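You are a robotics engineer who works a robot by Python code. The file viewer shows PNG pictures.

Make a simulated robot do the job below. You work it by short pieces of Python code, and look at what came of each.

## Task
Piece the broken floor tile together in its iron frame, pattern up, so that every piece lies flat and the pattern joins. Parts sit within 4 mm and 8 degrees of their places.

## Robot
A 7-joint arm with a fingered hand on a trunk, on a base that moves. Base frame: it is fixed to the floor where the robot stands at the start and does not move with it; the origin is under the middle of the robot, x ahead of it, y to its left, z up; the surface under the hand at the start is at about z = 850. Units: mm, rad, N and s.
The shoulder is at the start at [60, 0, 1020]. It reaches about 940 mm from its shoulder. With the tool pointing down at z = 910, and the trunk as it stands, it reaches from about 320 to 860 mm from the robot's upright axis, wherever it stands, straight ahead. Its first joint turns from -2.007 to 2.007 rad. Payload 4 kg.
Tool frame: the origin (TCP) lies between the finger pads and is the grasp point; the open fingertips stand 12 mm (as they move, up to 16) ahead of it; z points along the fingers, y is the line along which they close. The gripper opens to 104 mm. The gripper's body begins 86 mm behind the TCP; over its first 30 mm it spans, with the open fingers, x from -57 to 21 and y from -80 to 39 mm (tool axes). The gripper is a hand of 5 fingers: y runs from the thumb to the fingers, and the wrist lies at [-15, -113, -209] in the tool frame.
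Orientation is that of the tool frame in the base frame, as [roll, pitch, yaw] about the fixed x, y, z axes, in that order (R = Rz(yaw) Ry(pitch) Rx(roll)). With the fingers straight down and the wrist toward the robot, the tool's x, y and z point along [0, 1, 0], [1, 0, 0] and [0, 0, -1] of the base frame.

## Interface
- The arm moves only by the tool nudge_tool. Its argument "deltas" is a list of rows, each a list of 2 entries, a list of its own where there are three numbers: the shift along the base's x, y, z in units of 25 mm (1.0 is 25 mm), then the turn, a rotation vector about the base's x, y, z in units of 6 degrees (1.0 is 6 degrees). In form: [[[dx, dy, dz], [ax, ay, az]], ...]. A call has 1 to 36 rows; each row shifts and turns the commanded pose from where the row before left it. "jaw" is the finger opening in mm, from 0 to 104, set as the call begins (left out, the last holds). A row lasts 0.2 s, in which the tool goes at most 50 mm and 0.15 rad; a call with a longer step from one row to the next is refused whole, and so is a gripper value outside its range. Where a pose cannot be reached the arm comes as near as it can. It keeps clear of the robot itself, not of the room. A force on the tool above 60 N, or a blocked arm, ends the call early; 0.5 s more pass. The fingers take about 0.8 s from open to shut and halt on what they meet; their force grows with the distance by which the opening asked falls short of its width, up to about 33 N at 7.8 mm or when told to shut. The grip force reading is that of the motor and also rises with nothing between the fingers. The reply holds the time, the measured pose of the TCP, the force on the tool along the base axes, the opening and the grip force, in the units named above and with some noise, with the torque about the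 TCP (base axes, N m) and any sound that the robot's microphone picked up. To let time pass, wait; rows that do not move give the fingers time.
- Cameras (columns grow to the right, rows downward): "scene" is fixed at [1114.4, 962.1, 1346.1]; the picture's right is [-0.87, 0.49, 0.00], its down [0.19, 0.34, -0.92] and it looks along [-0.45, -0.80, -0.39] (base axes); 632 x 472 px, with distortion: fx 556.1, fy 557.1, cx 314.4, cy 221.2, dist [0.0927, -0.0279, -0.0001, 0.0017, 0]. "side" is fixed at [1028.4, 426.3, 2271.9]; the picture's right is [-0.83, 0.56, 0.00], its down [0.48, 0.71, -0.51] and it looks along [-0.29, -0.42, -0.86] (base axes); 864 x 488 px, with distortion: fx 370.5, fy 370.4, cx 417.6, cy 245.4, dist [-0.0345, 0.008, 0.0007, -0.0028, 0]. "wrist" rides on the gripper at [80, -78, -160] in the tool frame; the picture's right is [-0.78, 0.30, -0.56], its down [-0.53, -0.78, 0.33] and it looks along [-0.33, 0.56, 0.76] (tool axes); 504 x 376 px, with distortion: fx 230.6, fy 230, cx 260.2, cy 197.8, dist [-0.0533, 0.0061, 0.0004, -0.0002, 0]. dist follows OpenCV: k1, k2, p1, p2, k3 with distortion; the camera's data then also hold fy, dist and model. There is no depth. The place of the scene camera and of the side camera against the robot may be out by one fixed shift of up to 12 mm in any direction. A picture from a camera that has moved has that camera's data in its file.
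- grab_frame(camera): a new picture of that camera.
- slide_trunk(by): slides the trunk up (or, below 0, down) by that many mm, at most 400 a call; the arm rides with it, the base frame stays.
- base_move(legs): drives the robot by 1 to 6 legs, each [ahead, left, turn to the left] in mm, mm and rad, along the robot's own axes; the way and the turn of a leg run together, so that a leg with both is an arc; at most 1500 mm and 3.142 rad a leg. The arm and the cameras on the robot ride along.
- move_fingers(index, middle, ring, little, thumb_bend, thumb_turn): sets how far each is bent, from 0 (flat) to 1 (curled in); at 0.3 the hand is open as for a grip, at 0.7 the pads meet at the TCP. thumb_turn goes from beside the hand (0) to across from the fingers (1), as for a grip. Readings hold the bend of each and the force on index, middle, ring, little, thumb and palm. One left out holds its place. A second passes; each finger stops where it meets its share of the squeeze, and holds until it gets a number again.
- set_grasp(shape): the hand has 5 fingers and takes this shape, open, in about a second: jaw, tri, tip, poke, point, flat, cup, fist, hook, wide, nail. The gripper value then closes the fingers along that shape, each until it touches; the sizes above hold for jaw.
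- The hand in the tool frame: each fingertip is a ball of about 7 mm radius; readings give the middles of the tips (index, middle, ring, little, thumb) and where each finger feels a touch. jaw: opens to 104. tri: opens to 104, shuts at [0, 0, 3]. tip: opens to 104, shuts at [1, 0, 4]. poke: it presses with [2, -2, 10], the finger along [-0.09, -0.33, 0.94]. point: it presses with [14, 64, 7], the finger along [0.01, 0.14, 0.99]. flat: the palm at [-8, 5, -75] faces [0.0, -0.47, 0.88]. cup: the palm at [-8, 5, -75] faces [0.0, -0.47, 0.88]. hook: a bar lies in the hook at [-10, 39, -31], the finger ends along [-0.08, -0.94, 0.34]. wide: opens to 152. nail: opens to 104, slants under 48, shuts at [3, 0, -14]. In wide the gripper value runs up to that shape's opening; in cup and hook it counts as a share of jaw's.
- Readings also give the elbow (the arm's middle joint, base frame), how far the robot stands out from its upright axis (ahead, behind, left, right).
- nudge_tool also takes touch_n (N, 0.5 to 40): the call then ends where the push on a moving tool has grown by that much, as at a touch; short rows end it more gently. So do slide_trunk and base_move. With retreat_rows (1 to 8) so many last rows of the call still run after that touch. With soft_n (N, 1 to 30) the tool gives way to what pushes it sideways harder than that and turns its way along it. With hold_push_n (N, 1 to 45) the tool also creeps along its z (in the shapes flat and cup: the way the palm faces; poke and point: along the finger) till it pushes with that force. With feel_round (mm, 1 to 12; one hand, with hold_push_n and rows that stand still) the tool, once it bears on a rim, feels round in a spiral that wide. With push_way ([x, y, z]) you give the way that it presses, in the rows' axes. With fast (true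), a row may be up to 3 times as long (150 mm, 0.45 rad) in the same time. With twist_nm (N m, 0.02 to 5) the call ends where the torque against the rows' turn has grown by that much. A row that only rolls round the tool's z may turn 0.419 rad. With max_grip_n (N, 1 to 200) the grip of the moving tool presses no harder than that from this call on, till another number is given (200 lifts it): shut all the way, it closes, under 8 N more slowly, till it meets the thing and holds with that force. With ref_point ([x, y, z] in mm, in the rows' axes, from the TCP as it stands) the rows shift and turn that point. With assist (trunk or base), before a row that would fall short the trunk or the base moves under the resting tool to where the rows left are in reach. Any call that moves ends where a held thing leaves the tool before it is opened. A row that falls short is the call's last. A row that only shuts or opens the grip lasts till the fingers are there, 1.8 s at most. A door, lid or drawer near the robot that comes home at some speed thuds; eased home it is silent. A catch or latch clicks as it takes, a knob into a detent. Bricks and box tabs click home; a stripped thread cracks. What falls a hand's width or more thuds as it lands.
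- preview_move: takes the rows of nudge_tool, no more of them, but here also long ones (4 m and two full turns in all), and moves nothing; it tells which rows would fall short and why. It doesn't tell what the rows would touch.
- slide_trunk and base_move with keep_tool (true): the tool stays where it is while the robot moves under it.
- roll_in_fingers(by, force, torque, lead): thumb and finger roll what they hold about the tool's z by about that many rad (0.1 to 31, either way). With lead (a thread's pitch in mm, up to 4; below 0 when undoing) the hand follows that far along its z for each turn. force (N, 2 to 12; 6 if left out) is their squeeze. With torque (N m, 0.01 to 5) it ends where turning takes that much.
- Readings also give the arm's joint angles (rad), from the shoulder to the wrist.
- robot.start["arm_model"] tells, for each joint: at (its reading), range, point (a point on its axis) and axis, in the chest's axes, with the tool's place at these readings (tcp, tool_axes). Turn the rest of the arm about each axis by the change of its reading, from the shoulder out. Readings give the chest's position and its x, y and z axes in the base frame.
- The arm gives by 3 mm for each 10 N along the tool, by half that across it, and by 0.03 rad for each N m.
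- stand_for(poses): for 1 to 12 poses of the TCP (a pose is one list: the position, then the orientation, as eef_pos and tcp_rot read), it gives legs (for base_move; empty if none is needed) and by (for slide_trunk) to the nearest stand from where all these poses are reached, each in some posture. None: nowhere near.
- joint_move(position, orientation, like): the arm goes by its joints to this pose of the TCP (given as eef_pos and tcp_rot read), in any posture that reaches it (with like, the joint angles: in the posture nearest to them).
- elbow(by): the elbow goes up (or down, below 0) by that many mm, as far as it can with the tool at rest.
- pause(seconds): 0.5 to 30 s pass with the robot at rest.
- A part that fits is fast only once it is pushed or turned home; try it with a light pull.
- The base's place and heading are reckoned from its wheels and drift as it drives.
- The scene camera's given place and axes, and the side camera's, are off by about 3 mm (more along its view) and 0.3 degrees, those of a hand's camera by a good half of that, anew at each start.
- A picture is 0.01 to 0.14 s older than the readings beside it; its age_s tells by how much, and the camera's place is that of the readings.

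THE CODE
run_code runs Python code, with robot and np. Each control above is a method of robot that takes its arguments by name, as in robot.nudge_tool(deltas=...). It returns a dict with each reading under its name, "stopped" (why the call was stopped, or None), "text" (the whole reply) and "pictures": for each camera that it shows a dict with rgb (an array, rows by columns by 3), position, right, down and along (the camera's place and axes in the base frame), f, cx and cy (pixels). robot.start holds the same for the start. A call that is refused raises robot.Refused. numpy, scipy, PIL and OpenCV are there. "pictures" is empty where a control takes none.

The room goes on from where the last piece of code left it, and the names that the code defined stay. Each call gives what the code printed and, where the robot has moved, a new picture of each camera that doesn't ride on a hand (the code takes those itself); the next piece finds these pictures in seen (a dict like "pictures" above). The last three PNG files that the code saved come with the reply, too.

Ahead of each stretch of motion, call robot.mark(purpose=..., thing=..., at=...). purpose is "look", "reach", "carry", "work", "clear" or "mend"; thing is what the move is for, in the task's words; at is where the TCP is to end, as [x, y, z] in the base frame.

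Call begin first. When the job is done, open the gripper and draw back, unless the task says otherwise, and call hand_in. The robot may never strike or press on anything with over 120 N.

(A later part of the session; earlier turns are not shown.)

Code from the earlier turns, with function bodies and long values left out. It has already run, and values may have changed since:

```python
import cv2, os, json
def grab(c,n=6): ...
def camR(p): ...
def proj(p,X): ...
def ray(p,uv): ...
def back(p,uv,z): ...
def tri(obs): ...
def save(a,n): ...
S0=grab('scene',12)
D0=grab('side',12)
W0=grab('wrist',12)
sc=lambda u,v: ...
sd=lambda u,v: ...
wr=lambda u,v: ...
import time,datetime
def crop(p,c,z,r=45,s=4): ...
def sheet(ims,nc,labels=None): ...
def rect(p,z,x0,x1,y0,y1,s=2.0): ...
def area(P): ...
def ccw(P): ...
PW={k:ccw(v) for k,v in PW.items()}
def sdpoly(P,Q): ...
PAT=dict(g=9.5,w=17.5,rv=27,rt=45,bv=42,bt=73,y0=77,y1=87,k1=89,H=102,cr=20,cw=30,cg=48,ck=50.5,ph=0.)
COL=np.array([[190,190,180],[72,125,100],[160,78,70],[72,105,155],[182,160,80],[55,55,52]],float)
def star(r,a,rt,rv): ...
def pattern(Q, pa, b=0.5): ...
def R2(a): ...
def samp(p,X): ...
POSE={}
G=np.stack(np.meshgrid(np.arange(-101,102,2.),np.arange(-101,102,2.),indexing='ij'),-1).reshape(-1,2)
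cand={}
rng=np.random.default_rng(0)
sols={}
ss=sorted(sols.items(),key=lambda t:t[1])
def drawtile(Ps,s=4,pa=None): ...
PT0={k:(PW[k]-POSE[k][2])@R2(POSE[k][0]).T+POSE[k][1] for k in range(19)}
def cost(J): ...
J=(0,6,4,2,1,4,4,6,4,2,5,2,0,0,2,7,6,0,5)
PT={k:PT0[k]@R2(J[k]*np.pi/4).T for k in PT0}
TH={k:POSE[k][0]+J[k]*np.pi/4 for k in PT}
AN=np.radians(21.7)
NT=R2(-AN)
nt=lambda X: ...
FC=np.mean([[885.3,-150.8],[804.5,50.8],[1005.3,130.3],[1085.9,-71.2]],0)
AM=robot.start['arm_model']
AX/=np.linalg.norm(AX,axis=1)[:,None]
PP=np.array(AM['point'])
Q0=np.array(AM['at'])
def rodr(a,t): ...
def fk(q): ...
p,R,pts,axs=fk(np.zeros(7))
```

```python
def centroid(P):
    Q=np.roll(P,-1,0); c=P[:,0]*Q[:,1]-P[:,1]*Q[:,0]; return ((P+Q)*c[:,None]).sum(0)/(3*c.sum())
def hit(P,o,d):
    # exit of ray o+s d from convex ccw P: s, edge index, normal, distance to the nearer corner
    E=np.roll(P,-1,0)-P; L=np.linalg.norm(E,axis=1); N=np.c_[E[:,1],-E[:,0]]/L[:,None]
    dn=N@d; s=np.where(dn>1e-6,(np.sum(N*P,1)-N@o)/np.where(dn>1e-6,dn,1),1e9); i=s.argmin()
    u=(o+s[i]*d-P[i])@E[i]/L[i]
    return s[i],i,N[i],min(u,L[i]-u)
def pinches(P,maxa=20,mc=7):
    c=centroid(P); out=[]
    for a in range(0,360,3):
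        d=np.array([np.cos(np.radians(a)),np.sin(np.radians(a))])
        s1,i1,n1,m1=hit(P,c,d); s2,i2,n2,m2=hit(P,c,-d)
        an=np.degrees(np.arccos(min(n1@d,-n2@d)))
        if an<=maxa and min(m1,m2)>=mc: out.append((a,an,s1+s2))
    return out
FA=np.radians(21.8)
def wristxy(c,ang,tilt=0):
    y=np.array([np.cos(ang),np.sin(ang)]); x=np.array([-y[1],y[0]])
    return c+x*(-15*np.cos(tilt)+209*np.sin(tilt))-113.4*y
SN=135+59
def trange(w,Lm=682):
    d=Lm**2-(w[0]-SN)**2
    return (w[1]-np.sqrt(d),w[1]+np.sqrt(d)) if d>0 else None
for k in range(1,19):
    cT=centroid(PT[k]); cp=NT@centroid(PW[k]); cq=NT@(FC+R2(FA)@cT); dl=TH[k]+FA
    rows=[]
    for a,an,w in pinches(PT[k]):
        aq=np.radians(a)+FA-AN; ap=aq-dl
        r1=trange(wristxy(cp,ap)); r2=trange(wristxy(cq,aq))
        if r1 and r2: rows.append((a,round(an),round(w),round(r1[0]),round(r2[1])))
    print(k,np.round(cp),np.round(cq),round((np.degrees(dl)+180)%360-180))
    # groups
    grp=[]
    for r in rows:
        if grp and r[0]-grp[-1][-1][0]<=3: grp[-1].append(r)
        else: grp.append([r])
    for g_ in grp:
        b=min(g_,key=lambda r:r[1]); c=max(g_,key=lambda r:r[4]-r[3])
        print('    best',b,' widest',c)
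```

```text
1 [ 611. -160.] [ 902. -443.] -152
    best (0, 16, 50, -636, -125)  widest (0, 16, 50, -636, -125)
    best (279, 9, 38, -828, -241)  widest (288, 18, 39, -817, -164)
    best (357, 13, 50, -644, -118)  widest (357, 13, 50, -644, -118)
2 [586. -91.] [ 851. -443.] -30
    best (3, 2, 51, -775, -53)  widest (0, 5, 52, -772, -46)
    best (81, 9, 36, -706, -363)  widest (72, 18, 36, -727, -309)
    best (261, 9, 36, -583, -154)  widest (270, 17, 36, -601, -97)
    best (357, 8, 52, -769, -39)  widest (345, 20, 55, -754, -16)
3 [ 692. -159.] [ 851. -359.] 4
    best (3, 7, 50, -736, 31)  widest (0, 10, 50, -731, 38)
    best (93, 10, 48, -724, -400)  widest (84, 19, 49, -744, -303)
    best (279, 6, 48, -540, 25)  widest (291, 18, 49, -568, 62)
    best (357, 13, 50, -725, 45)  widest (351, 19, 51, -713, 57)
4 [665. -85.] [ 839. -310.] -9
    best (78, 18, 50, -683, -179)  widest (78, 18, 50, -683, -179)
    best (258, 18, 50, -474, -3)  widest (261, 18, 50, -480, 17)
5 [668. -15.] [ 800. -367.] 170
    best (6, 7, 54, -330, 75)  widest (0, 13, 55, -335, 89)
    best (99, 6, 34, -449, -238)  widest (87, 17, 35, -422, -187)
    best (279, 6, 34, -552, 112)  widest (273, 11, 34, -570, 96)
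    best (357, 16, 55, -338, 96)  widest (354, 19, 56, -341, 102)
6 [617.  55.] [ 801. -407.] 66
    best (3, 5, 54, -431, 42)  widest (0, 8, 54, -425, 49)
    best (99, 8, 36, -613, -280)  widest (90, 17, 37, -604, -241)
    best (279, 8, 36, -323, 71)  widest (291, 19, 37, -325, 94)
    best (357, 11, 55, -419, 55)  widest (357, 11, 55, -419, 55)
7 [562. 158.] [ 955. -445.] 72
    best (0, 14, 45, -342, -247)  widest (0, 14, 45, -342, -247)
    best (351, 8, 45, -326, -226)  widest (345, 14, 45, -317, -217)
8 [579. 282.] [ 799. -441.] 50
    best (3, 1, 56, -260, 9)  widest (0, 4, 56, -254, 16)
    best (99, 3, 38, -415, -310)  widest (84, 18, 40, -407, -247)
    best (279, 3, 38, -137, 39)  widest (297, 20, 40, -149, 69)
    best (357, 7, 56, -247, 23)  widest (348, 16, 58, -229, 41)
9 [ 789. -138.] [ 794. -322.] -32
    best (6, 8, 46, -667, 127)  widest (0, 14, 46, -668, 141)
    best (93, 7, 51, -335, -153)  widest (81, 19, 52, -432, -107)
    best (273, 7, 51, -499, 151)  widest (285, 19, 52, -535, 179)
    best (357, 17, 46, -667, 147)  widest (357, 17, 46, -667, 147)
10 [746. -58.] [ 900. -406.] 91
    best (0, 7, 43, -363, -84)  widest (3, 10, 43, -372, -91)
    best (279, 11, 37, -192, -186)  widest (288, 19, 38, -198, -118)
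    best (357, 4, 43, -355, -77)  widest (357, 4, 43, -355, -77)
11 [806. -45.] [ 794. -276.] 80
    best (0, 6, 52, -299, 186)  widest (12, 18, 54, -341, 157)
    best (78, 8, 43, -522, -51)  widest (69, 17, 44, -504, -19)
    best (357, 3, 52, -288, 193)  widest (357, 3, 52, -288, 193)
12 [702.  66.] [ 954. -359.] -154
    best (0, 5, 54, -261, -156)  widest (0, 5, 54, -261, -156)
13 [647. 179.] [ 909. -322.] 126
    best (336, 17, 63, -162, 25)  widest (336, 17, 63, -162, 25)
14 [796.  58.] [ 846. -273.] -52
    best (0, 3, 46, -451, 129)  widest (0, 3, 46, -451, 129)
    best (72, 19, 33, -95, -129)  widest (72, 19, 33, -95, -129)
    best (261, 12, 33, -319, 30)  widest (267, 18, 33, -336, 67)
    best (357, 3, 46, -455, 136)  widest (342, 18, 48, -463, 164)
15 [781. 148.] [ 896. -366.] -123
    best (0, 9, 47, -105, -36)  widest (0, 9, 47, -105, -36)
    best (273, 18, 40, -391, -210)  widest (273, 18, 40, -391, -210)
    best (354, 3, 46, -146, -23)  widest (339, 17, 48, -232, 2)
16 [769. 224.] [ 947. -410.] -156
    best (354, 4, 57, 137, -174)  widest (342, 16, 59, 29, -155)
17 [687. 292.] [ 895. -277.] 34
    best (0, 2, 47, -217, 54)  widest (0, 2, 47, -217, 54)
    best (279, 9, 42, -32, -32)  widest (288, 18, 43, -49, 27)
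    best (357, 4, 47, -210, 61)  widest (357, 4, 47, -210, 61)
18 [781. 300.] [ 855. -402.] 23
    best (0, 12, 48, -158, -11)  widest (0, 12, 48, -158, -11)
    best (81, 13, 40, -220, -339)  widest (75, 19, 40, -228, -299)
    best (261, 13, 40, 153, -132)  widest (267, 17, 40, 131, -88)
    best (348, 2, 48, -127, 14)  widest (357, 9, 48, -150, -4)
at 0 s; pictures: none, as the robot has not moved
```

```python
lib=r'''
import numpy as np, cv2
from scipy.special import ndtr
from scipy.spatial.transform import Rotation as Rot
_RC={}
def camrays(p):
    key=(p['f'],p['rgb'].shape)
    if key not in _RC:
        h,w=p['rgb'].shape[:2]
        uv=np.stack(np.meshgrid(np.arange(w),np.arange(h)),-1).astype(np.float64).reshape(-1,1,2)
        K=np.array([[p['f'],0,p['cx']],[0,p['fy'],p['cy']],[0,0,1]])
        n=cv2.undistortPointsIter(uv,K,np.array(p['dist'],float),None,None,(3,50,1e-10)).reshape(h,w,2)
        _RC[key]=np.concatenate([n,np.ones((h,w,1))],-1)
    return _RC[key]
def poly2lines(P):
    E=np.roll(P,-1,0)-P; N=np.c_[E[:,1],-E[:,0]]/np.linalg.norm(E,axis=1)[:,None]
    return N,np.sum(N*P,1)
def lines2poly(N,d):
    return np.array([np.linalg.solve(np.array([N[i-1],N[i]]),np.array([d[i-1],d[i]])) for i in range(len(d))])
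def planeQ(D,o,R,t,dz=0.):
    # rays D (world), origin o; piece frame (R,t), top face at z=0
    Dl=D@R; ol=(o-t)@R
    s=(dz-ol[2])/Dl[...,2]
    Q=ol[:2]+Dl[...,:2]*s[...,None]
    return Q,ol
def jac(Q):
    return np.gradient(Q,axis=1),np.gradient(Q,axis=0)
def cover(d,n,Ju,Jv,sig):
    g=np.sqrt((Ju[...,0]*n[0]+Ju[...,1]*n[1])**2+(Jv[...,0]*n[0]+Jv[...,1]*n[1])**2)+1e-9
    return ndtr(-d/(g*sig))
def starc(r,a,rt,rv,ph,Ju,Jv,sig):
    k=np.round((a+ph)/(np.pi/4)); a0=k*np.pi/4-ph; b=a-a0
    x=r*np.cos(b);y=r*np.sin(b); vx=rv*np.cos(np.pi/8);vy=rv*np.sin(np.pi/8)
    n=np.array([vy,rt-vx]);n=n/np.linalg.norm(n); c,s=np.cos(a0),np.sin(a0)
    c1=cover((x-rt)*n[0]+y*n[1],(c*n[0]-s*n[1],s*n[0]+c*n[1]),Ju,Jv,sig)
    c2=cover((x-rt)*n[0]-y*n[1],(c*n[0]+s*n[1],s*n[0]-c*n[1]),Ju,Jv,sig)
    return np.maximum(c1+c2-1,c1*c2*0.0)*0.5+0.5*c1*c2
def patw(Q,pa,Ju,Jv,sig):
    x,y=Q[...,0],Q[...,1]; r=np.hypot(x,y)+1e-9; a=np.arctan2(y,x); n=(x/r,y/r)
    xc=x-np.sign(x)*pa['H']; yc=y-np.sign(y)*pa['H']; rc=np.hypot(xc,yc)+1e-9; nc=(xc/rc,yc/rc)
    gm=lambda n: sig*np.sqrt((Ju[...,0]*n[0]+Ju[...,1]*n[1])**2+(Jv[...,0]*n[0]+Jv[...,1]*n[1])**2)+1e-9
    g1,g2=gm(n),gm(nc)
    s=lambda k: ndtr((pa[k]-r)/g1); sc=lambda k: ndtr((pa[k]-rc)/g2)
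    W=np.zeros(Q.shape[:-1]+(6,))
    bl=starc(r,a,pa['bt'],pa['bv'],0,Ju,Jv,sig); rd=starc(r,a,pa['rt'],pa['rv'],np.pi/8,Ju,Jv,sig)
    w,g=s('w'),s('g'); y0,y1,k1=s('y0'),s('y1'),s('k1'); cr,cw,cg,ck=sc('cr'),sc('cw'),sc('cg'),sc('ck')
    W[...,3]=bl*(1-rd); W[...,2]=rd*(1-w)+cr; W[...,1]=g+cg-cw; W[...,4]=y1-y0; W[...,5]=k1-y1+ck-cg
    W[...,0]=1-W.sum(-1)
    return W
def edgefields(Q,N,d,Ju,Jv):
    dd=Q@N.T-d; g=np.sqrt((Ju@N.T)**2+(Jv@N.T)**2)+1e-9
    return dd/g
def topw(D,o,R,t,N,d,pa,sig):
    Q,ol=planeQ(D,o,R,t); Ju,Jv=jac(Q)
    e=edgefields(Q,N,d,Ju,Jv); al=ndtr(-e/sig).prod(-1)
    return patw(Q,pa,Ju,Jv,sig)*al[...,None],al,e,ol
def piecew(D,o,R,t,N,d,pa,sig,h,oth=None):
    W,al,e,ol=topw(D,o,R,t,N,d,pa,sig)
    rest=1-al
    if oth is not None:
        W=W+oth*np.minimum(1,rest/(oth.sum(-1)+1e-6))[...,None]; rest=np.maximum(1-W.sum(-1),0)
    ex=np.exp((e-e.max(-1,keepdims=True))*2.0); ex/=ex.sum(-1,keepdims=True)
    Qb,_=planeQ(D,o,R,t,-h); Ju,Jv=jac(Qb); eb=edgefields(Qb,N,d,Ju,Jv)
    vis=(N@ol[:2]-d)>0
    ct=ndtr(-e/sig); cb=ndtr(-eb/sig)
    fs=np.clip((cb-ct)/(1-ct+1e-6),0,1)*vis
    O=ex*rest[...,None]
    return np.concatenate([W,O*fs,O*(1-fs)],-1),e.max(-1)
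'''
open('/workdir/runs/start0/fitlib.py','w').write(lib)
exec(lib)
HT=16.; SIG={230.6:0.62,556.1:0.7,370.5:0.7}; SHARP={230.6:0.5,556.1:0.3,370.5:0.3}
def Rz(a): return Rot.from_rotvec([0,0,a]).as_matrix()
class Obs:
    def __init__(s,p,P,R,t,marg=2.0,hide=None,others=(),pad=9):
        s.p=p; X=np.c_[P,np.zeros(len(P))]@R.T+t; uv=proj(p,X); h,w=p['rgb'].shape[:2]
        u0,v0=np.maximum(np.floor(uv.min(0))-pad,0).astype(int); u1,v1=np.minimum(np.ceil(uv.max(0))+pad,[w,h]).astype(int)
        s.ok=(u1-u0>12 and v1-v0>12 and uv.min()>-900)
        if not s.ok: return
        s.sl=(slice(v0,v1),slice(u0,u1)); s.D=camrays(p)[s.sl]@camR(p); s.o=np.array(p['position'],float); s.I=p['rgb'][s.sl].astype(float)
        s.hide=np.zeros(s.I.shape[:2],bool) if hide is None else hide[s.sl].copy()
        if v0==0: s.hide[:3]=True
        if u0==0: s.hide[:,:3]=True
        if v1==h: s.hide[-3:]=True
        if u1==w: s.hide[:,-3:]=True
        s.sig=SIG[p['f']]; s.sh=SHARP[p['f']]; s.marg=marg; s.oth=None
        for (P2,Ro,to) in others:
            w_=topw(s.D,s.o,Ro,to,*poly2lines(P2),PAT,s.sig)[0]; s.oth=w_ if s.oth is None else s.oth+w_
        s.setmask(P,R,t)
    def setmask(s,P,R,t):
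        W,e=piecew(s.D,s.o,R,t,*poly2lines(P),PAT,s.sig,HT,s.oth); s.m=(e<s.marg)&~s.hide; s.wt=np.ones(s.m.sum()); s.n=int(((e<0)&~s.hide).sum())
        s.ok=s.n>40
    def res(s,R,t,L,pa=None,full=False):
        W,e=piecew(s.D,s.o,R,t,L[0],L[1],pa or PAT,s.sig,HT,s.oth)
        if s.sh: W=W*(1+s.sh)-s.sh*cv2.GaussianBlur(W,(0,0),1.2)
        A=W[s.m]*s.wt[:,None]; b=s.I[s.m]*s.wt[:,None]; n=A.shape[1]
        pr=np.r_[COL,np.full((n-6,3),110.)]; lam=np.r_[np.full(6,1.5),np.full(n-6,0.03)]
        M=A.T@A+np.diag(lam); Ab=A.T@b
        c=np.linalg.solve(M,Ab+lam[:,None]*pr)
        w6=A[:,:6].sum(0).clip(0); gn=(w6@(c[:6]*COL))/(w6@(COL*COL)); pr[:6]=COL*gn
        c=np.linalg.solve(M,Ab+lam[:,None]*pr); s.c=c
        if full: return W@c
        return np.r_[(A@c-b).ravel(),(np.sqrt(lam[:6,None])*(c-pr)[:6]).ravel()]
    def reweight(s,R,t,L,k=14):
        r=np.sqrt(((s.res(R,t,L,full=True)-s.I)[s.m]**2).mean(1)); s.wt=1/np.sqrt(1+(r/k)**2); s.rms=float(np.sqrt((r**2).mean()))
def gn(f,x0,steps,it=8,tol=1e-2):
    x=np.array(x0,float); r=f(x); lam=1e-4; H=None
    for _ in range(it):
        Jm=np.stack([(f(x+np.eye(len(x))[i]*steps[i])-r)/steps[i] for i in range(len(x))],1)
        H=Jm.T@Jm; g=Jm.T@r
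        for _2 in range(8):
            dx=-np.linalg.solve(H+lam*np.diag(np.diag(H))+1e-9*np.eye(len(x)),g); r2=f(x+dx)
            if r2@r2<=r@r: x=x+dx; r=r2; lam/=5; break
            lam=lam*10+1e-3
        else: break
        if np.max(np.abs(dx)/steps)<tol*20: break
    return x,r,H
def dpose(R,t,c,v):
    # v: dx,dy,dyaw[,dz,rx,ry] about the world point of tile point c
    v=np.r_[v,np.zeros(6-len(v))]; cw=R@np.r_[c,0]+t; dR=Rot.from_rotvec([v[4],v[5],v[2]]).as_matrix()
    return dR@R, dR@(t-cw)+cw+[v[0],v[1],v[3]]
def dlines(P,v):
    N,d=poly2lines(P); mid=(P+np.roll(P,-1,0))/2; n=len(P)
    a=np.arctan2(N[:,1],N[:,0])+v[n:]; N2=np.c_[np.cos(a),np.sin(a)]
    return N2,np.sum(N2*(mid+N*v[:n,None]),1)
# idealised cells from the rough solution
V=dict(a=(-52,102),b=(-4,102),c=(48,102),d=(-52,77),e=(-65,62),f=(-102,62),g=(-4,60),h=(5,56),i=(45,69),j=(75,37),k=(102,37),l=(-4,27),m=(2,18),n=(49,9),o=(-52,18),p=(-102,6),q=(-102,-29),r=(-44,-26),s=(-2,-23),t=(7,-28),u=(46,-26),v=(102,-37),w=(-48,-57),x=(-102,-70),y=(-47,-102),z=(1,-74),A=(4,-102),B=(46,-59),C=(58,-71),D=(102,-68),E=(49,-102),F=(102,102),G=(-102,102),H=(-102,-102),I=(102,-102))
cells={0:'Fcijk',1:'AECBz',2:'yAzw',3:'rsmlo',4:'olhde',5:'qrop',6:'xwrq',7:'EIDC',8:'Hywx',9:'poef',10:'zBut',11:'fedaG',12:'uvkjn',13:'mnjihl',14:'dgba',15:'stunm',16:'BCDvu',17:'ghicb',18:'wztsr'}
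def inset(P,g):
    N,d=poly2lines(P); return lines2poly(N,d-g)
PG={k:inset(ccw(np.array([V[c] for c in s_],float)),0.7) for k,s_ in cells.items()}
WP={}
for k in range(19):
    R=Rz(-TH[k]); cw=centroid(PW[k]); WP[k]=(R,np.r_[cw,870]-R@np.r_[centroid(PG[k]),0])
def fitpose(p,k,R,t,nd=3,coarse=False,hide=None,others=(),marg=2.0,prior=None,P=None):
    P=PG[k] if P is None else P; c=centroid(P); L=poly2lines(P); R0,t0=R,t
    stages=([2.5,1.2] if coarse else [])+[0,0]
    vt=np.zeros(nd)
    for sg in stages:
        q=p
        if sg: q=dict(p); q['rgb']=cv2.GaussianBlur(p['rgb'].astype(np.float32),(0,0),sg)
        o=Obs(q,P,R,t,marg+sg*1.5,hide,others,pad=int(9+2*sg))
        if not o.ok: return None
        if sg: o.sig=np.hypot(o.sig,sg); o.sh=0
        else: o.reweight(R,t,L,25); o.reweight(R,t,L)
        n=3 if sg else nd
        def f(v):
            r=o.res(*dpose(R0,t0,c,np.r_[v,vt[n:]]),L)
            return r if prior is None else np.r_[r,v/np.array(prior)[:n]*25]
        v,r,H=gn(f,vt[:n],np.array([.05,.05,.002,.05,.002,.002])[:n]); vt[:n]=v
        R,t=dpose(R0,t0,c,vt)
    o.reweight(R,t,L)
    return dict(R=R,t=t,o=o,v=vt,rms=o.rms,n=o.n,H=H/25**2)
def showfit(o,R,t,P,z=4,size=300):
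    M=o.res(R,t,poly2lines(P),full=True); I=o.I
    A=np.concatenate([I,np.where(o.m[...,None],M,I*0.4),np.where(o.m[...,None],128+2*(I-M),0)],0)
    s=min(size/A.shape[1],size*3/A.shape[0]); A=cv2.resize(A.astype(np.float32),None,fx=s,fy=s,interpolation=cv2.INTER_CUBIC)
    out=np.zeros((size*3,size,3)); out[:A.shape[0],:A.shape[1]]=A[:size*3,:size]; return out
t0_=time.time(); F0={}; ims=[]; ks=[0,1,2,3,4,9,10,11]
for k in ks:
    R,t=WP[k]; f=fitpose(W0,k,R,t+[-6,-6,0],coarse=True); F0[k]=f; print(k,np.round(f['v'],2),round(f['rms'],1)); ims.append(showfit(f['o'],f['R'],f['t'],PG[k],size=230))
print(time.time()-t0_, os.cpu_count())
save(sheet(ims,8,ks),'a.png')
```

```text
0 [-1.74  1.56 -0.04] 18.0
1 [ 1.23  2.98 -0.03] 17.7
2 [-0.8   2.48 -0.01] 15.8
3 [ 0.16  2.79 -0.01] 11.1
4 [ 1.57  2.74 -0.03] 19.1
9 [ 1.13  3.25 -0.04] 14.5
10 [-1.24  1.79 -0.02] 10.9
11 [-2.04  1.04 -0.08] 13.6
6.965251445770264 2
at 0 s; pictures: a.png
```

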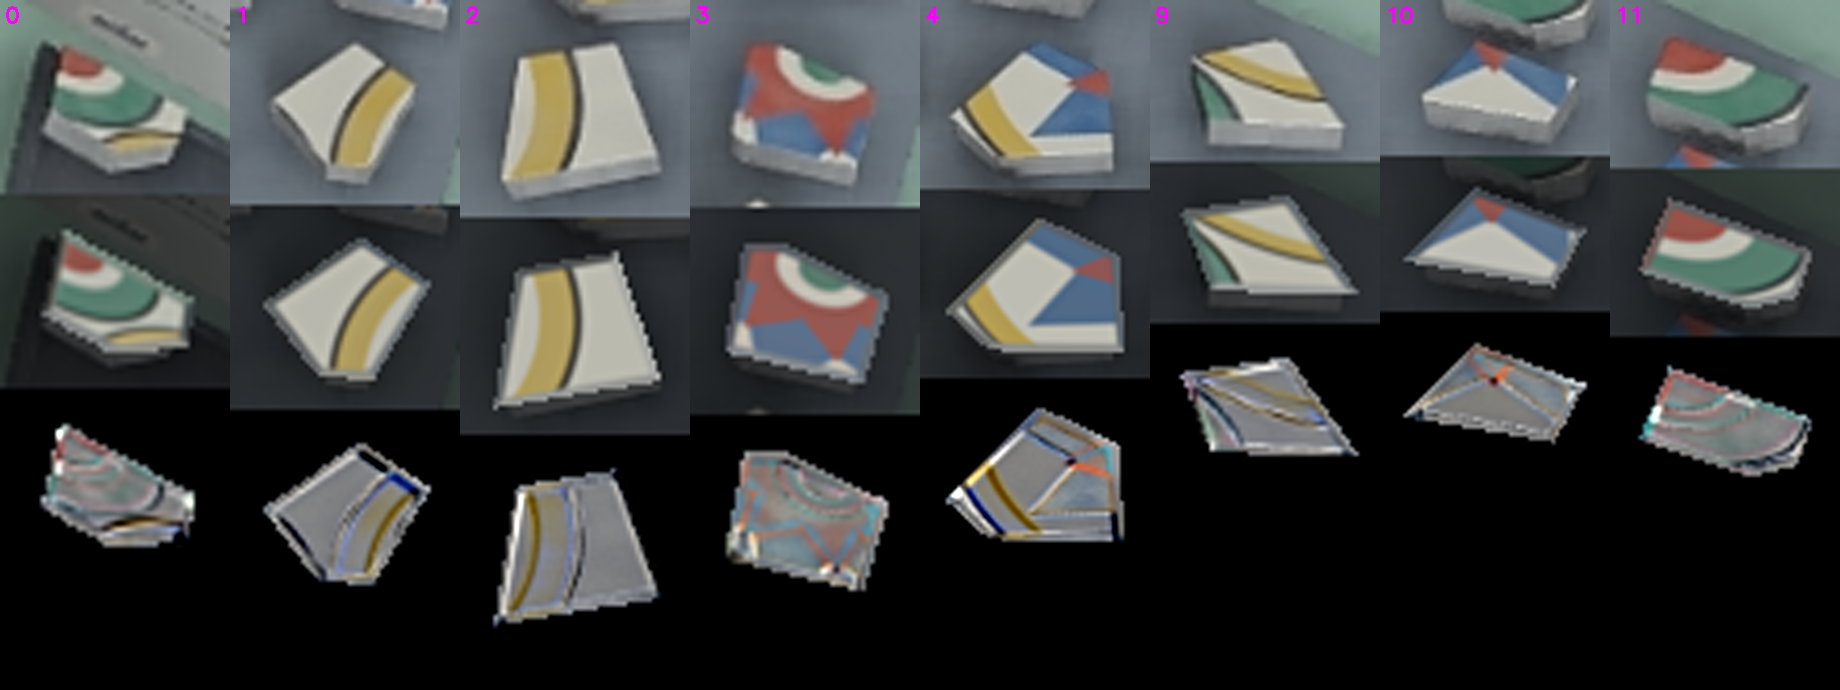

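```python
# cracks shared between cells
CR={}; CE={}
for k,s_ in cells.items():
    P=np.array([V[c] for c in s_],float); s2=s_ if area(P)>0 else s_[::-1]; CE[k]=[]
    for i in range(len(s2)):
        a,b=s2[i],s2[(i+1)%len(s2)]; A_,B_=np.array(V[a],float),np.array(V[b],float)
        e=B_-A_; n=np.array([e[1],-e[0]])/np.linalg.norm(e)
        if (abs(A_[0])==102 and A_[0]==B_[0]) or (abs(A_[1])==102 and A_[1]==B_[1]): CE[k].append(('rim',np.round(n))); continue
        if b+a in CR: CE[k].append((b+a,-1))
        else: CR[a+b]=dict(mid=(A_+B_)/2,ang=np.arctan2(n[1],n[0]),L=np.linalg.norm(e),own=[]); CE[k].append((a+b,1))
        CR[CE[k][-1][0]]['own'].append(k)
print({c:v['own'] for c,v in CR.items() if len(v['own'])!=2})
GP={'gap':1.4,'Hb':101.3}
for kx,vx in PAT.items():
    if kx!='ph': GP['p_'+kx]=float(vx)
for c in CR: GP['o_'+c]=0.; GP['a_'+c]=0.
GP0=dict(GP)
def plines(k,G_):
    N=[];d=[]
    for c,sg in CE[k]:
        if c=='rim': N.append(sg); d.append(G_['Hb'])
        else:
            a=CR[c]['ang']+G_['a_'+c]; n=np.array([np.cos(a),np.sin(a)]); N.append(n*sg); d.append(sg*(n@CR[c]['mid']+G_['o_'+c])-G_['gap']/2)
    return np.array(N),np.array(d)
def clippoly(N,d):
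    P=[np.array(v,float) for v in [(-120,-120),(120,-120),(120,120),(-120,120)]]
    for n,dd in zip(N,d):
        O=[]
        for i in range(len(P)):
            a,b=P[i],P[(i+1)%len(P)]; fa,fb=a@n-dd,b@n-dd
            if fa<=0: O.append(a)
            if fa*fb<0: O.append(a+(b-a)*fa/(fa-fb))
        P=O
    P=np.array(P); keep=np.linalg.norm(P-np.roll(P,-1,0),axis=1)>0.05
    return P[keep]
def getpat(G_): return {k[2:]:v for k,v in G_.items() if k.startswith('p_')}
def joint(OB,it=3,nd=3,verbose=True):
    # OB: list of dict(p,k,R,t,w,hide)
    global PG
    names=list(GP); ix={n:i for i,n in enumerate(names)}
    for _ in range(it):
        Hs=np.zeros((len(names),)*2); gs=np.zeros(len(names)); st=[]; tot=[]
        for ob in OB:
            k=ob['k']; R,t=ob['R'],ob['t']; c=centroid(PG[k]); L=plines(k,GP); pa=getpat(GP)
            o=Obs(ob['p'],PG[k],R,t,2.0,ob.get('hide'),ob.get('others',()))
            if not o.ok: st.append(None); continue
            o.reweight(R,t,L,25); o.reweight(R,t,L); ob['o']=o; tot.append(o.rms)
            r=o.res(R,t,L,pa); rr=np.hypot(*PG[k].T); rc=np.hypot(*(np.abs(PG[k])-pa['H']).T)
            use=['gap']+(['Hb'] if any(c_=='rim' for c_,_s in CE[k]) else [])+[p_+c_ for c_,_s in CE[k] if c_!='rim' for p_ in('o_','a_')]
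            if rr.min()<32: use+=['p_g','p_w']
            if rr.min()<55: use+=['p_rv','p_rt']
            if rr.min()<78: use+=['p_bv','p_bt']
            if rr.max()>72: use+=['p_y0','p_y1','p_k1']
            if rc.min()<56: use+=['p_H','p_cr','p_cw','p_cg','p_ck']
            Jg=[]
            for n in use:
                h=.002 if n[0]=='a' else .05; G2=dict(GP); G2[n]+=h
                Jg.append((o.res(R,t,plines(k,G2),getpat(G2))-r)/h)
            n_=ob.get('nd',nd); hs=np.array([.05,.05,.002,.05,.002,.002])[:n_]
            Jp=np.stack([(o.res(*dpose(R,t,c,np.eye(n_)[i]*hs[i]),L,pa)-r)/hs[i] for i in range(n_)],1); Jg=np.stack(Jg,1)
            A=np.linalg.inv(Jp.T@Jp+np.eye(n_)*1e-3); B=Jp.T@Jg; idx=[ix[n] for n in use]; w=ob.get('w',1)/25**2
            Hs[np.ix_(idx,idx)]+=w*(Jg.T@Jg-B.T@A@B); gs[idx]+=w*(Jg.T@r-B.T@A@(Jp.T@r)); st.append((A,B,Jp.T@r,idx,c))
        sg=np.array([0.15 if n[0]=='a' else 3. for n in names]); x=np.array([GP[n]-GP0[n] for n in names])
        Hs+=np.diag(1/sg**2); gs+=x/sg**2; dx=-np.linalg.solve(Hs,gs)
        for n in names: GP[n]+=dx[ix[n]]
        for ob,s_ in zip(OB,st):
            if s_ is None: continue
            A,B,g_,idx,c=s_; ob['R'],ob['t']=dpose(ob['R'],ob['t'],c,-A@(g_+B@dx[idx]))
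        PAT.update(getpat(GP)); PG={k:clippoly(*plines(k,GP)) for k in cells}
        if verbose: print(round(np.mean(tot),2),round(np.abs(dx).max(),2),round(GP['gap'],2),round(GP['Hb'],2))
    return dict(zip(names,np.sqrt(np.diag(np.linalg.inv(Hs)))))
t0_=time.time()
OB=[dict(p=W0,k=k,R=f['R'],t=f['t'],w=1.,cam='W') for k,f in F0.items()]
for k in range(19):
    R,t=WP[k]
    f=fitpose(S0,k,R,t+[-2,-4,2],coarse=True); OB.append(dict(p=S0,k=k,R=f['R'],t=f['t'],w=.5,cam='S'))
    f=fitpose(D0,k,R,t+[0,0,2]); OB.append(dict(p=D0,k=k,R=f['R'],t=f['t'],w=.3,cam='D'))
print(time.time()-t0_)
sd_=joint(OB,5); print(time.time()-t0_)
print({k:round(v,2) for k,v in PAT.items()},sd_['gap'])
save(drawtile(PG),'a.png')
oo=[o for o in OB if o['cam']=='W']; save(sheet([showfit(o['o'],o['R'],o['t'],PG[o['k']],size=230) for o in oo],8,[o['k'] for o in oo]),'b.png')
```

```text
{'hd': [4], 'dg': [14], 'gh': [17]}
24.567651510238647
12.55 2.12 1.3 101.29
10.74 1.34 1.04 100.97
9.91 0.91 0.81 100.64
9.49 0.44 0.71 100.45
9.41 0.27 0.61 100.29
57.95727586746216
{'g': np.float64(8.95), 'w': np.float64(17.2), 'rv': np.float64(26.67), 'rt': np.float64(45.87), 'bv': np.float64(40.06), 'bt': np.float64(69.96), 'y0': np.float64(72.66), 'y1': np.float64(84.21), 'k1': np.float64(86.16), 'H': np.float64(100.8), 'cr': np.float64(22.09), 'cw': np.float64(32.35), 'cg': np.float64(51.38), 'ck': np.float64(53.66), 'ph': 0.0} 0.09419507406388457
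at 0 s; pictures: a.png, b.png
```

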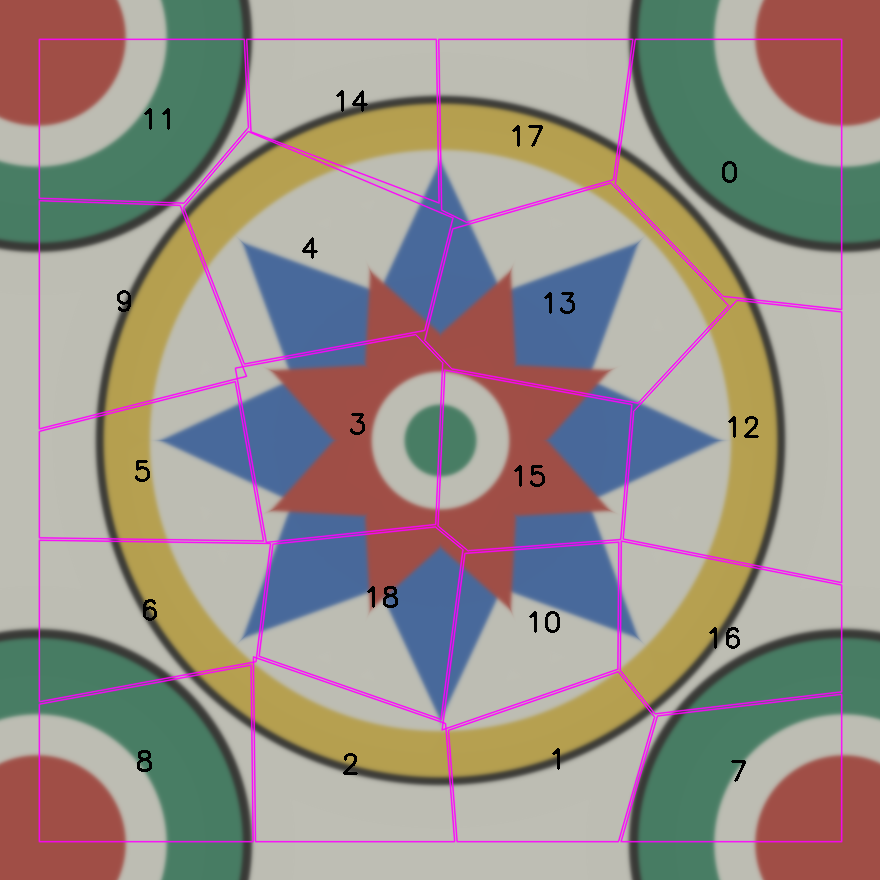

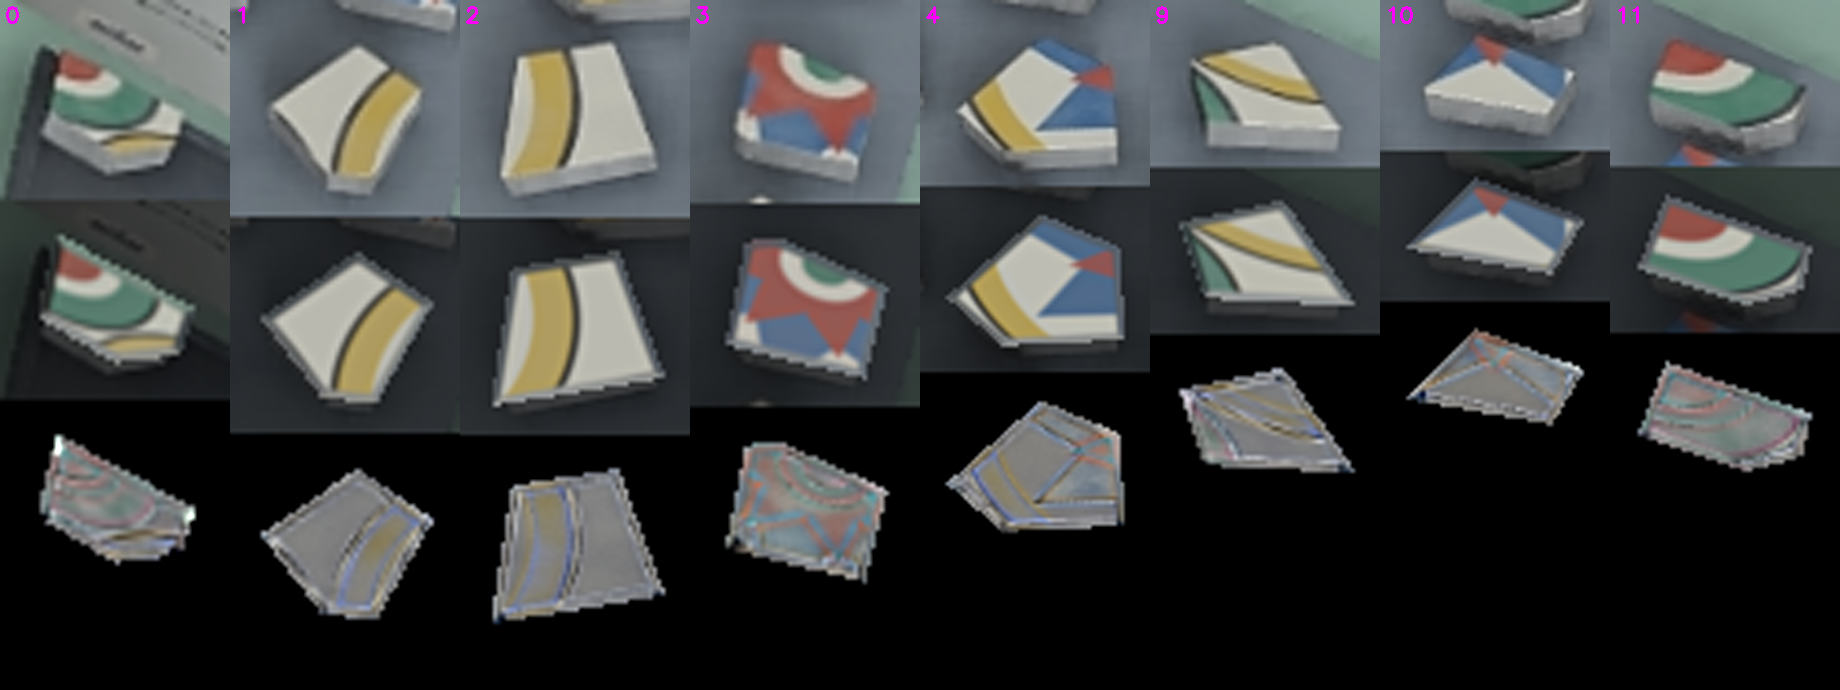

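```python
LOG=[]; ST={'r':robot.start}
def do(name,**kw):
    r=getattr(robot,name)(**kw); ST['r']=r; LOG.append((name,kw,{k:v for k,v in r.items() if k!='pictures'}))
    if r['stopped']: print('STOPPED',name,r['stopped'])
    return r
def brief(r=None):
    r=r or ST['r']
    print({k:r[k] for k in ['time','eef_pos','tcp_rot','contact_force','finger_gap','grasp_force','finger forces','joint angles','robot x, y, heading','chest position'] if k in r})
def drive(n,t,head=None):
    x,y,h=ST['r']['robot x, y, heading']; tg=NT.T@np.array([n,t]); th=(AN if head is None else head)-h
    d=R2(-h)@(tg-[x,y])
    if abs(th)>1e-3: d=np.linalg.solve(np.array([[np.sin(th),np.cos(th)-1],[1-np.cos(th),np.sin(th)]])/th,d)
    return do('base_move',legs=[[float(d[0]),float(d[1]),float(th)]])
c16=centroid(PW[16])
robot.mark(purpose='reach',thing='tile piece 16 (far edge)',at=[float(c16[0]),float(c16[1]),870])
r=drive(75,150); print(r['text']); print(nt(np.array(r['robot x, y, heading'])))
r=do('set_grasp',shape='tri'); print(r['text'])
W1=grab('wrist',4); save(cv2.resize(W1['rgb'],None,fx=3,fy=3,interpolation=cv2.INTER_CUBIC),'a.png')
print('edge n at z850', nt(back(W1,[(0,243)],850)))
```

```text
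time: 1.9
eef_pos: [525.8, 225.0, 1123.5]
tcp_rot: [-3.141, -0.001, 1.953]
contact_force: [-0.6, 0.6, 0.5]
torque: [-0.01, 0.02, 0.01]
finger_gap: 103.7
grasp_force: 0.0
shape: jaw
bend: [0.3, 0.3, 0.3, 0.3, 0.3, 0.97]
finger forces: [0.0, 0.0, 0.0, 0.0, 0.0, 0.1]
fingertips: [[6.6, 58.2, 3.5], [-11.3, 59.1, 4.0], [-27.8, 58.9, -0.6], [-43.1, 57.0, -18.4], [-0.4, -59.4, 1.4]]
joint angles: [0.764, 0.03, 0.323, 1.648, 0.325, 0.895, -0.574]
elbow: [77.9, 189.7, 1370.3]
trunk travel left (down, up): [-600.0, 390.0]
robot x, y, heading: [14.4, 167.2, 0.382]
stands out: [573.0, 276.0, 276.0, 276.0]
chest position: [13.6, 171.7, 1020.1]
chest axes: [[0.9281, 0.3724, -0.0008], [-0.3724, 0.9281, -0.0004], [0.0006, 0.0007, 1.0]]
[ 75. 150.]
time: 2.8
eef_pos: [525.9, 225.2, 1123.5]
tcp_rot: [-3.141, -0.001, 1.953]
contact_force: [0.0, -0.2, -0.1]
torque: [0.0, -0.02, -0.04]
finger_gap: 102.1
grasp_force: 0.0
shape: tri
bend: [0.31, 0.3, 0.92, 0.92, 0.3, 0.97]
finger forces: [0.0, 0.0, 0.0, 0.1, 0.0, 0.1]
fingertips: [[8.7, 58.5, 3.1], [-9.0, 59.5, 4.0], [-25.4, -7.1, -49.5], [-37.0, -8.5, -56.7], [-0.4, -59.4, 1.4]]
joint angles: [0.764, 0.03, 0.321, 1.648, 0.326, 0.895, -0.574]
elbow: [77.9, 189.7, 1370.3]
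trunk travel left (down, up): [-600.0, 390.0]
robot x, y, heading: [14.5, 167.6, 0.382]
stands out: [572.0, 276.0, 276.0, 276.0]
chest position: [13.7, 171.9, 1020.1]
chest axes: [[0.9281, 0.3723, -0.0008], [-0.3723, 0.9281, -0.0003], [0.0006, 0.0006, 1.0]]
edge n at z850 [[503. 236.]]
at 3 s; pictures: scene, side, a.png
```

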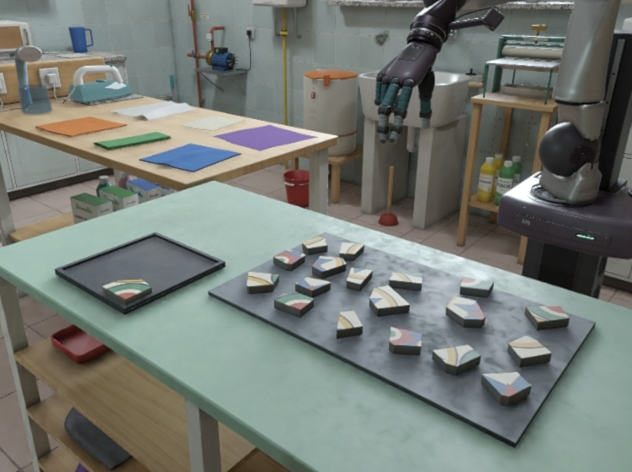

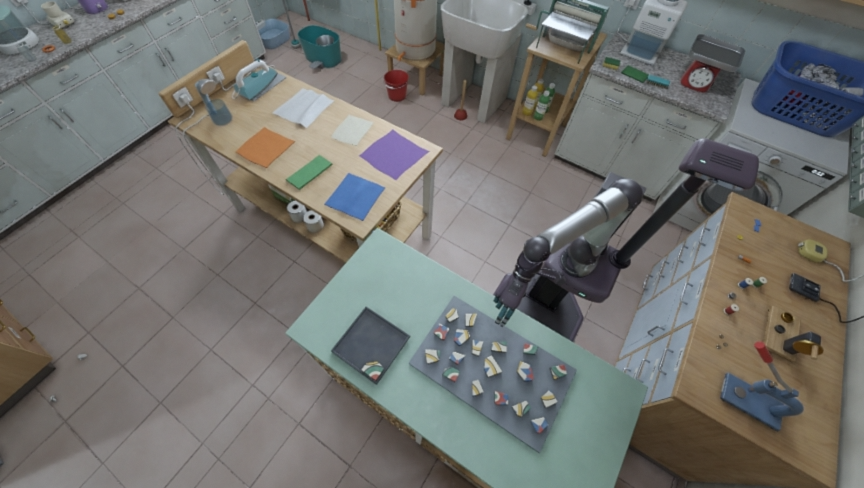

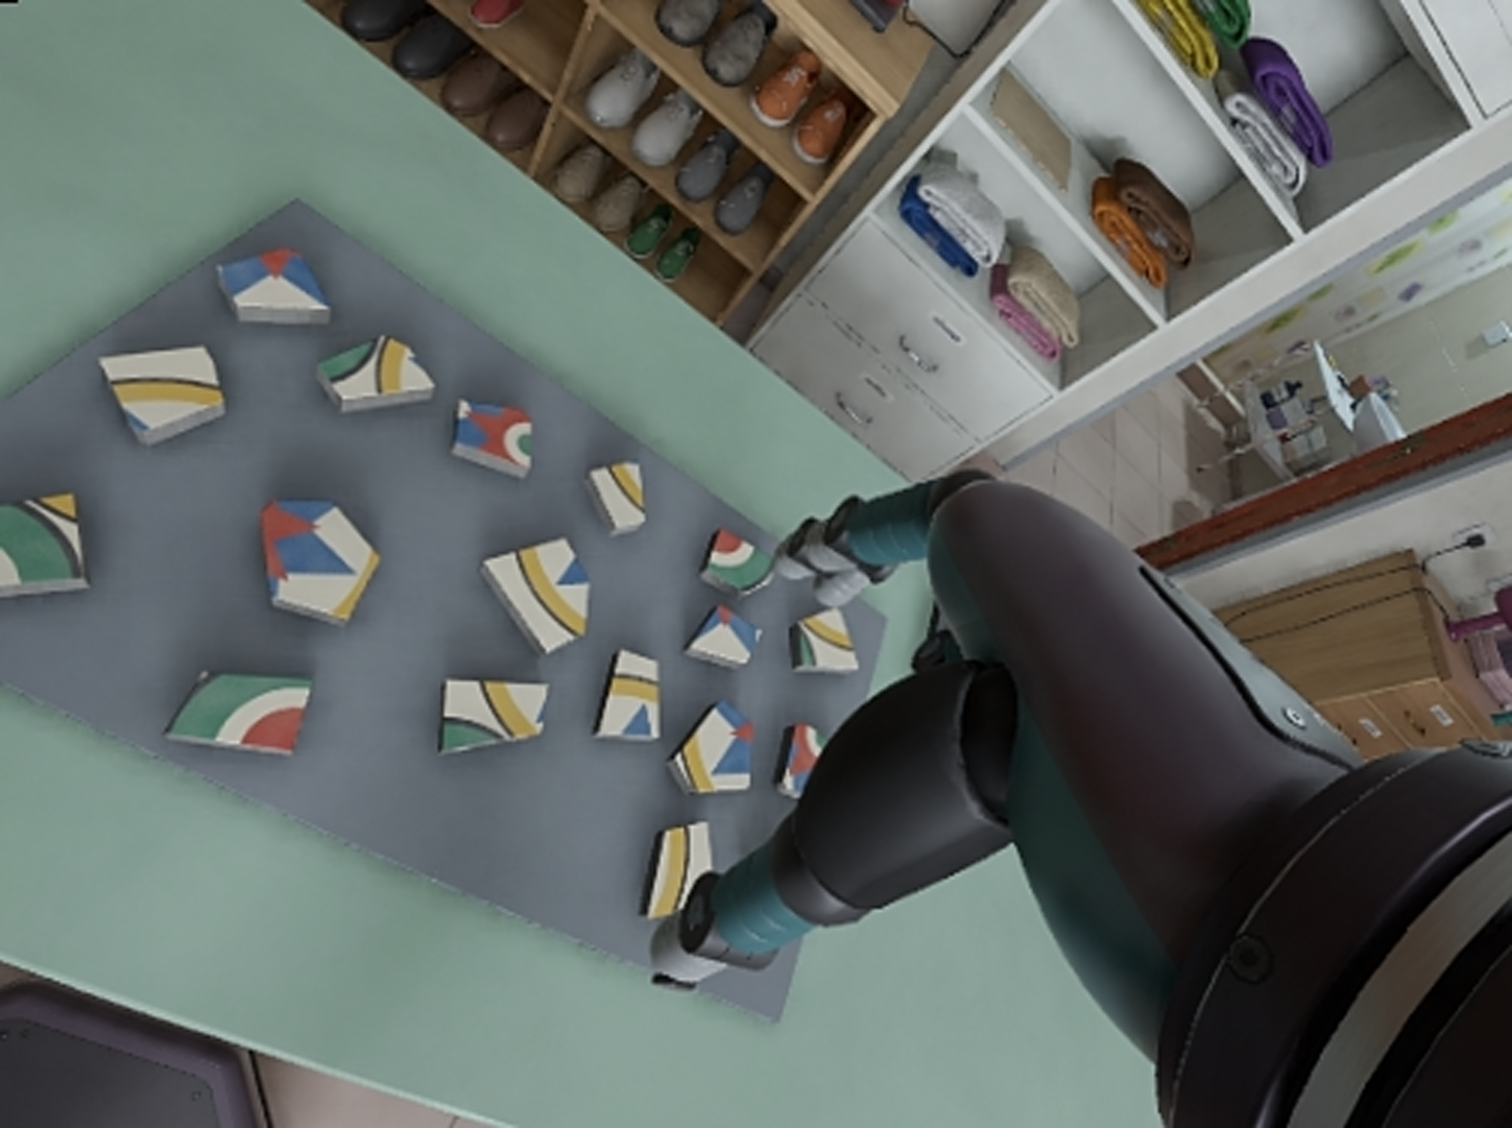

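```python
print('table edge n',nt(back(W1,[(0,320),(80,347),(163,375)],850)))
def polymask(polys,sc=3.):
    m=np.zeros((376,504),np.uint8)
    for P in polys: cv2.fillPoly(m,[np.round(np.array(P)/sc).astype(np.int32)],1)
    return m>0
PALM=[(925,470),(990,460),(1100,500),(1350,740),(1512,730),(1512,1128),(1150,1128),(1140,1040),(1000,860),(850,935),(790,900),(790,790),(850,700),(905,660),(905,630),(920,600)]
H_open=polymask([PALM,[(770,555),(800,515),(850,490),(930,475),(930,580),(840,615),(810,600)],[(645,950),(700,865),(790,815),(830,930),(760,975),(680,1000)]])
OBW={o['k']:o for o in OB if o['cam']=='D'}
F1={}
for k in range(1,19):
    o=OBW[k]; R,t=o['R'],o['t'].copy(); t[2]=870
    f=fitpose(W1,k,R,t+[-4,-5,0],coarse=True,hide=H_open)
    if f: F1[k]=f; print(k,np.round(f['v'],2),round(f['rms'],1),f['n'])
ks=list(F1); save(sheet([showfit(F1[k]['o'],F1[k]['R'],F1[k]['t'],PG[k],size=200) for k in ks],9,ks),'a.png')
OB+= [dict(p=W1,k=k,R=f['R'],t=f['t'],w=1.,cam='W1',hide=H_open) for k,f in F1.items() if k not in (2,3)]
```

```text
table edge n [[426. 176.]
 [427.  76.]
 [426. -50.]]
2 [-2.21  1.62 -0.01] 11.6 375
3 [-2.45  1.79 -0.01] 9.4 139
4 [-2.3   2.06  0.01] 10.3 552
5 [-2.62  2.45  0.  ] 10.7 434
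6 [-3.5   1.89  0.02] 11.1 675
7 [-3.7   1.83 -0.02] 10.5 949
8 [-4.43  2.    0.01] 9.5 640
9 [-1.78  2.55 -0.01] 7.7 285
10 [-2.37  1.83  0.01] 8.7 268
11 [-3.05  2.47 -0.02] 10.7 285
12 [-3.   2.2  0. ] 8.2 790
13 [-3.74  2.16  0.02] 7.3 1107
14 [-3.07  2.12  0.01] 10.5 273
15 [-3.48  2.75  0.01] 8.8 416
16 [-4.05  2.7   0.02] 9.5 512
17 [-4.35  2.31  0.01] 7.7 781
18 [-4.23  2.55  0.01] 8.0 522
at 3 s; pictures: a.png
```

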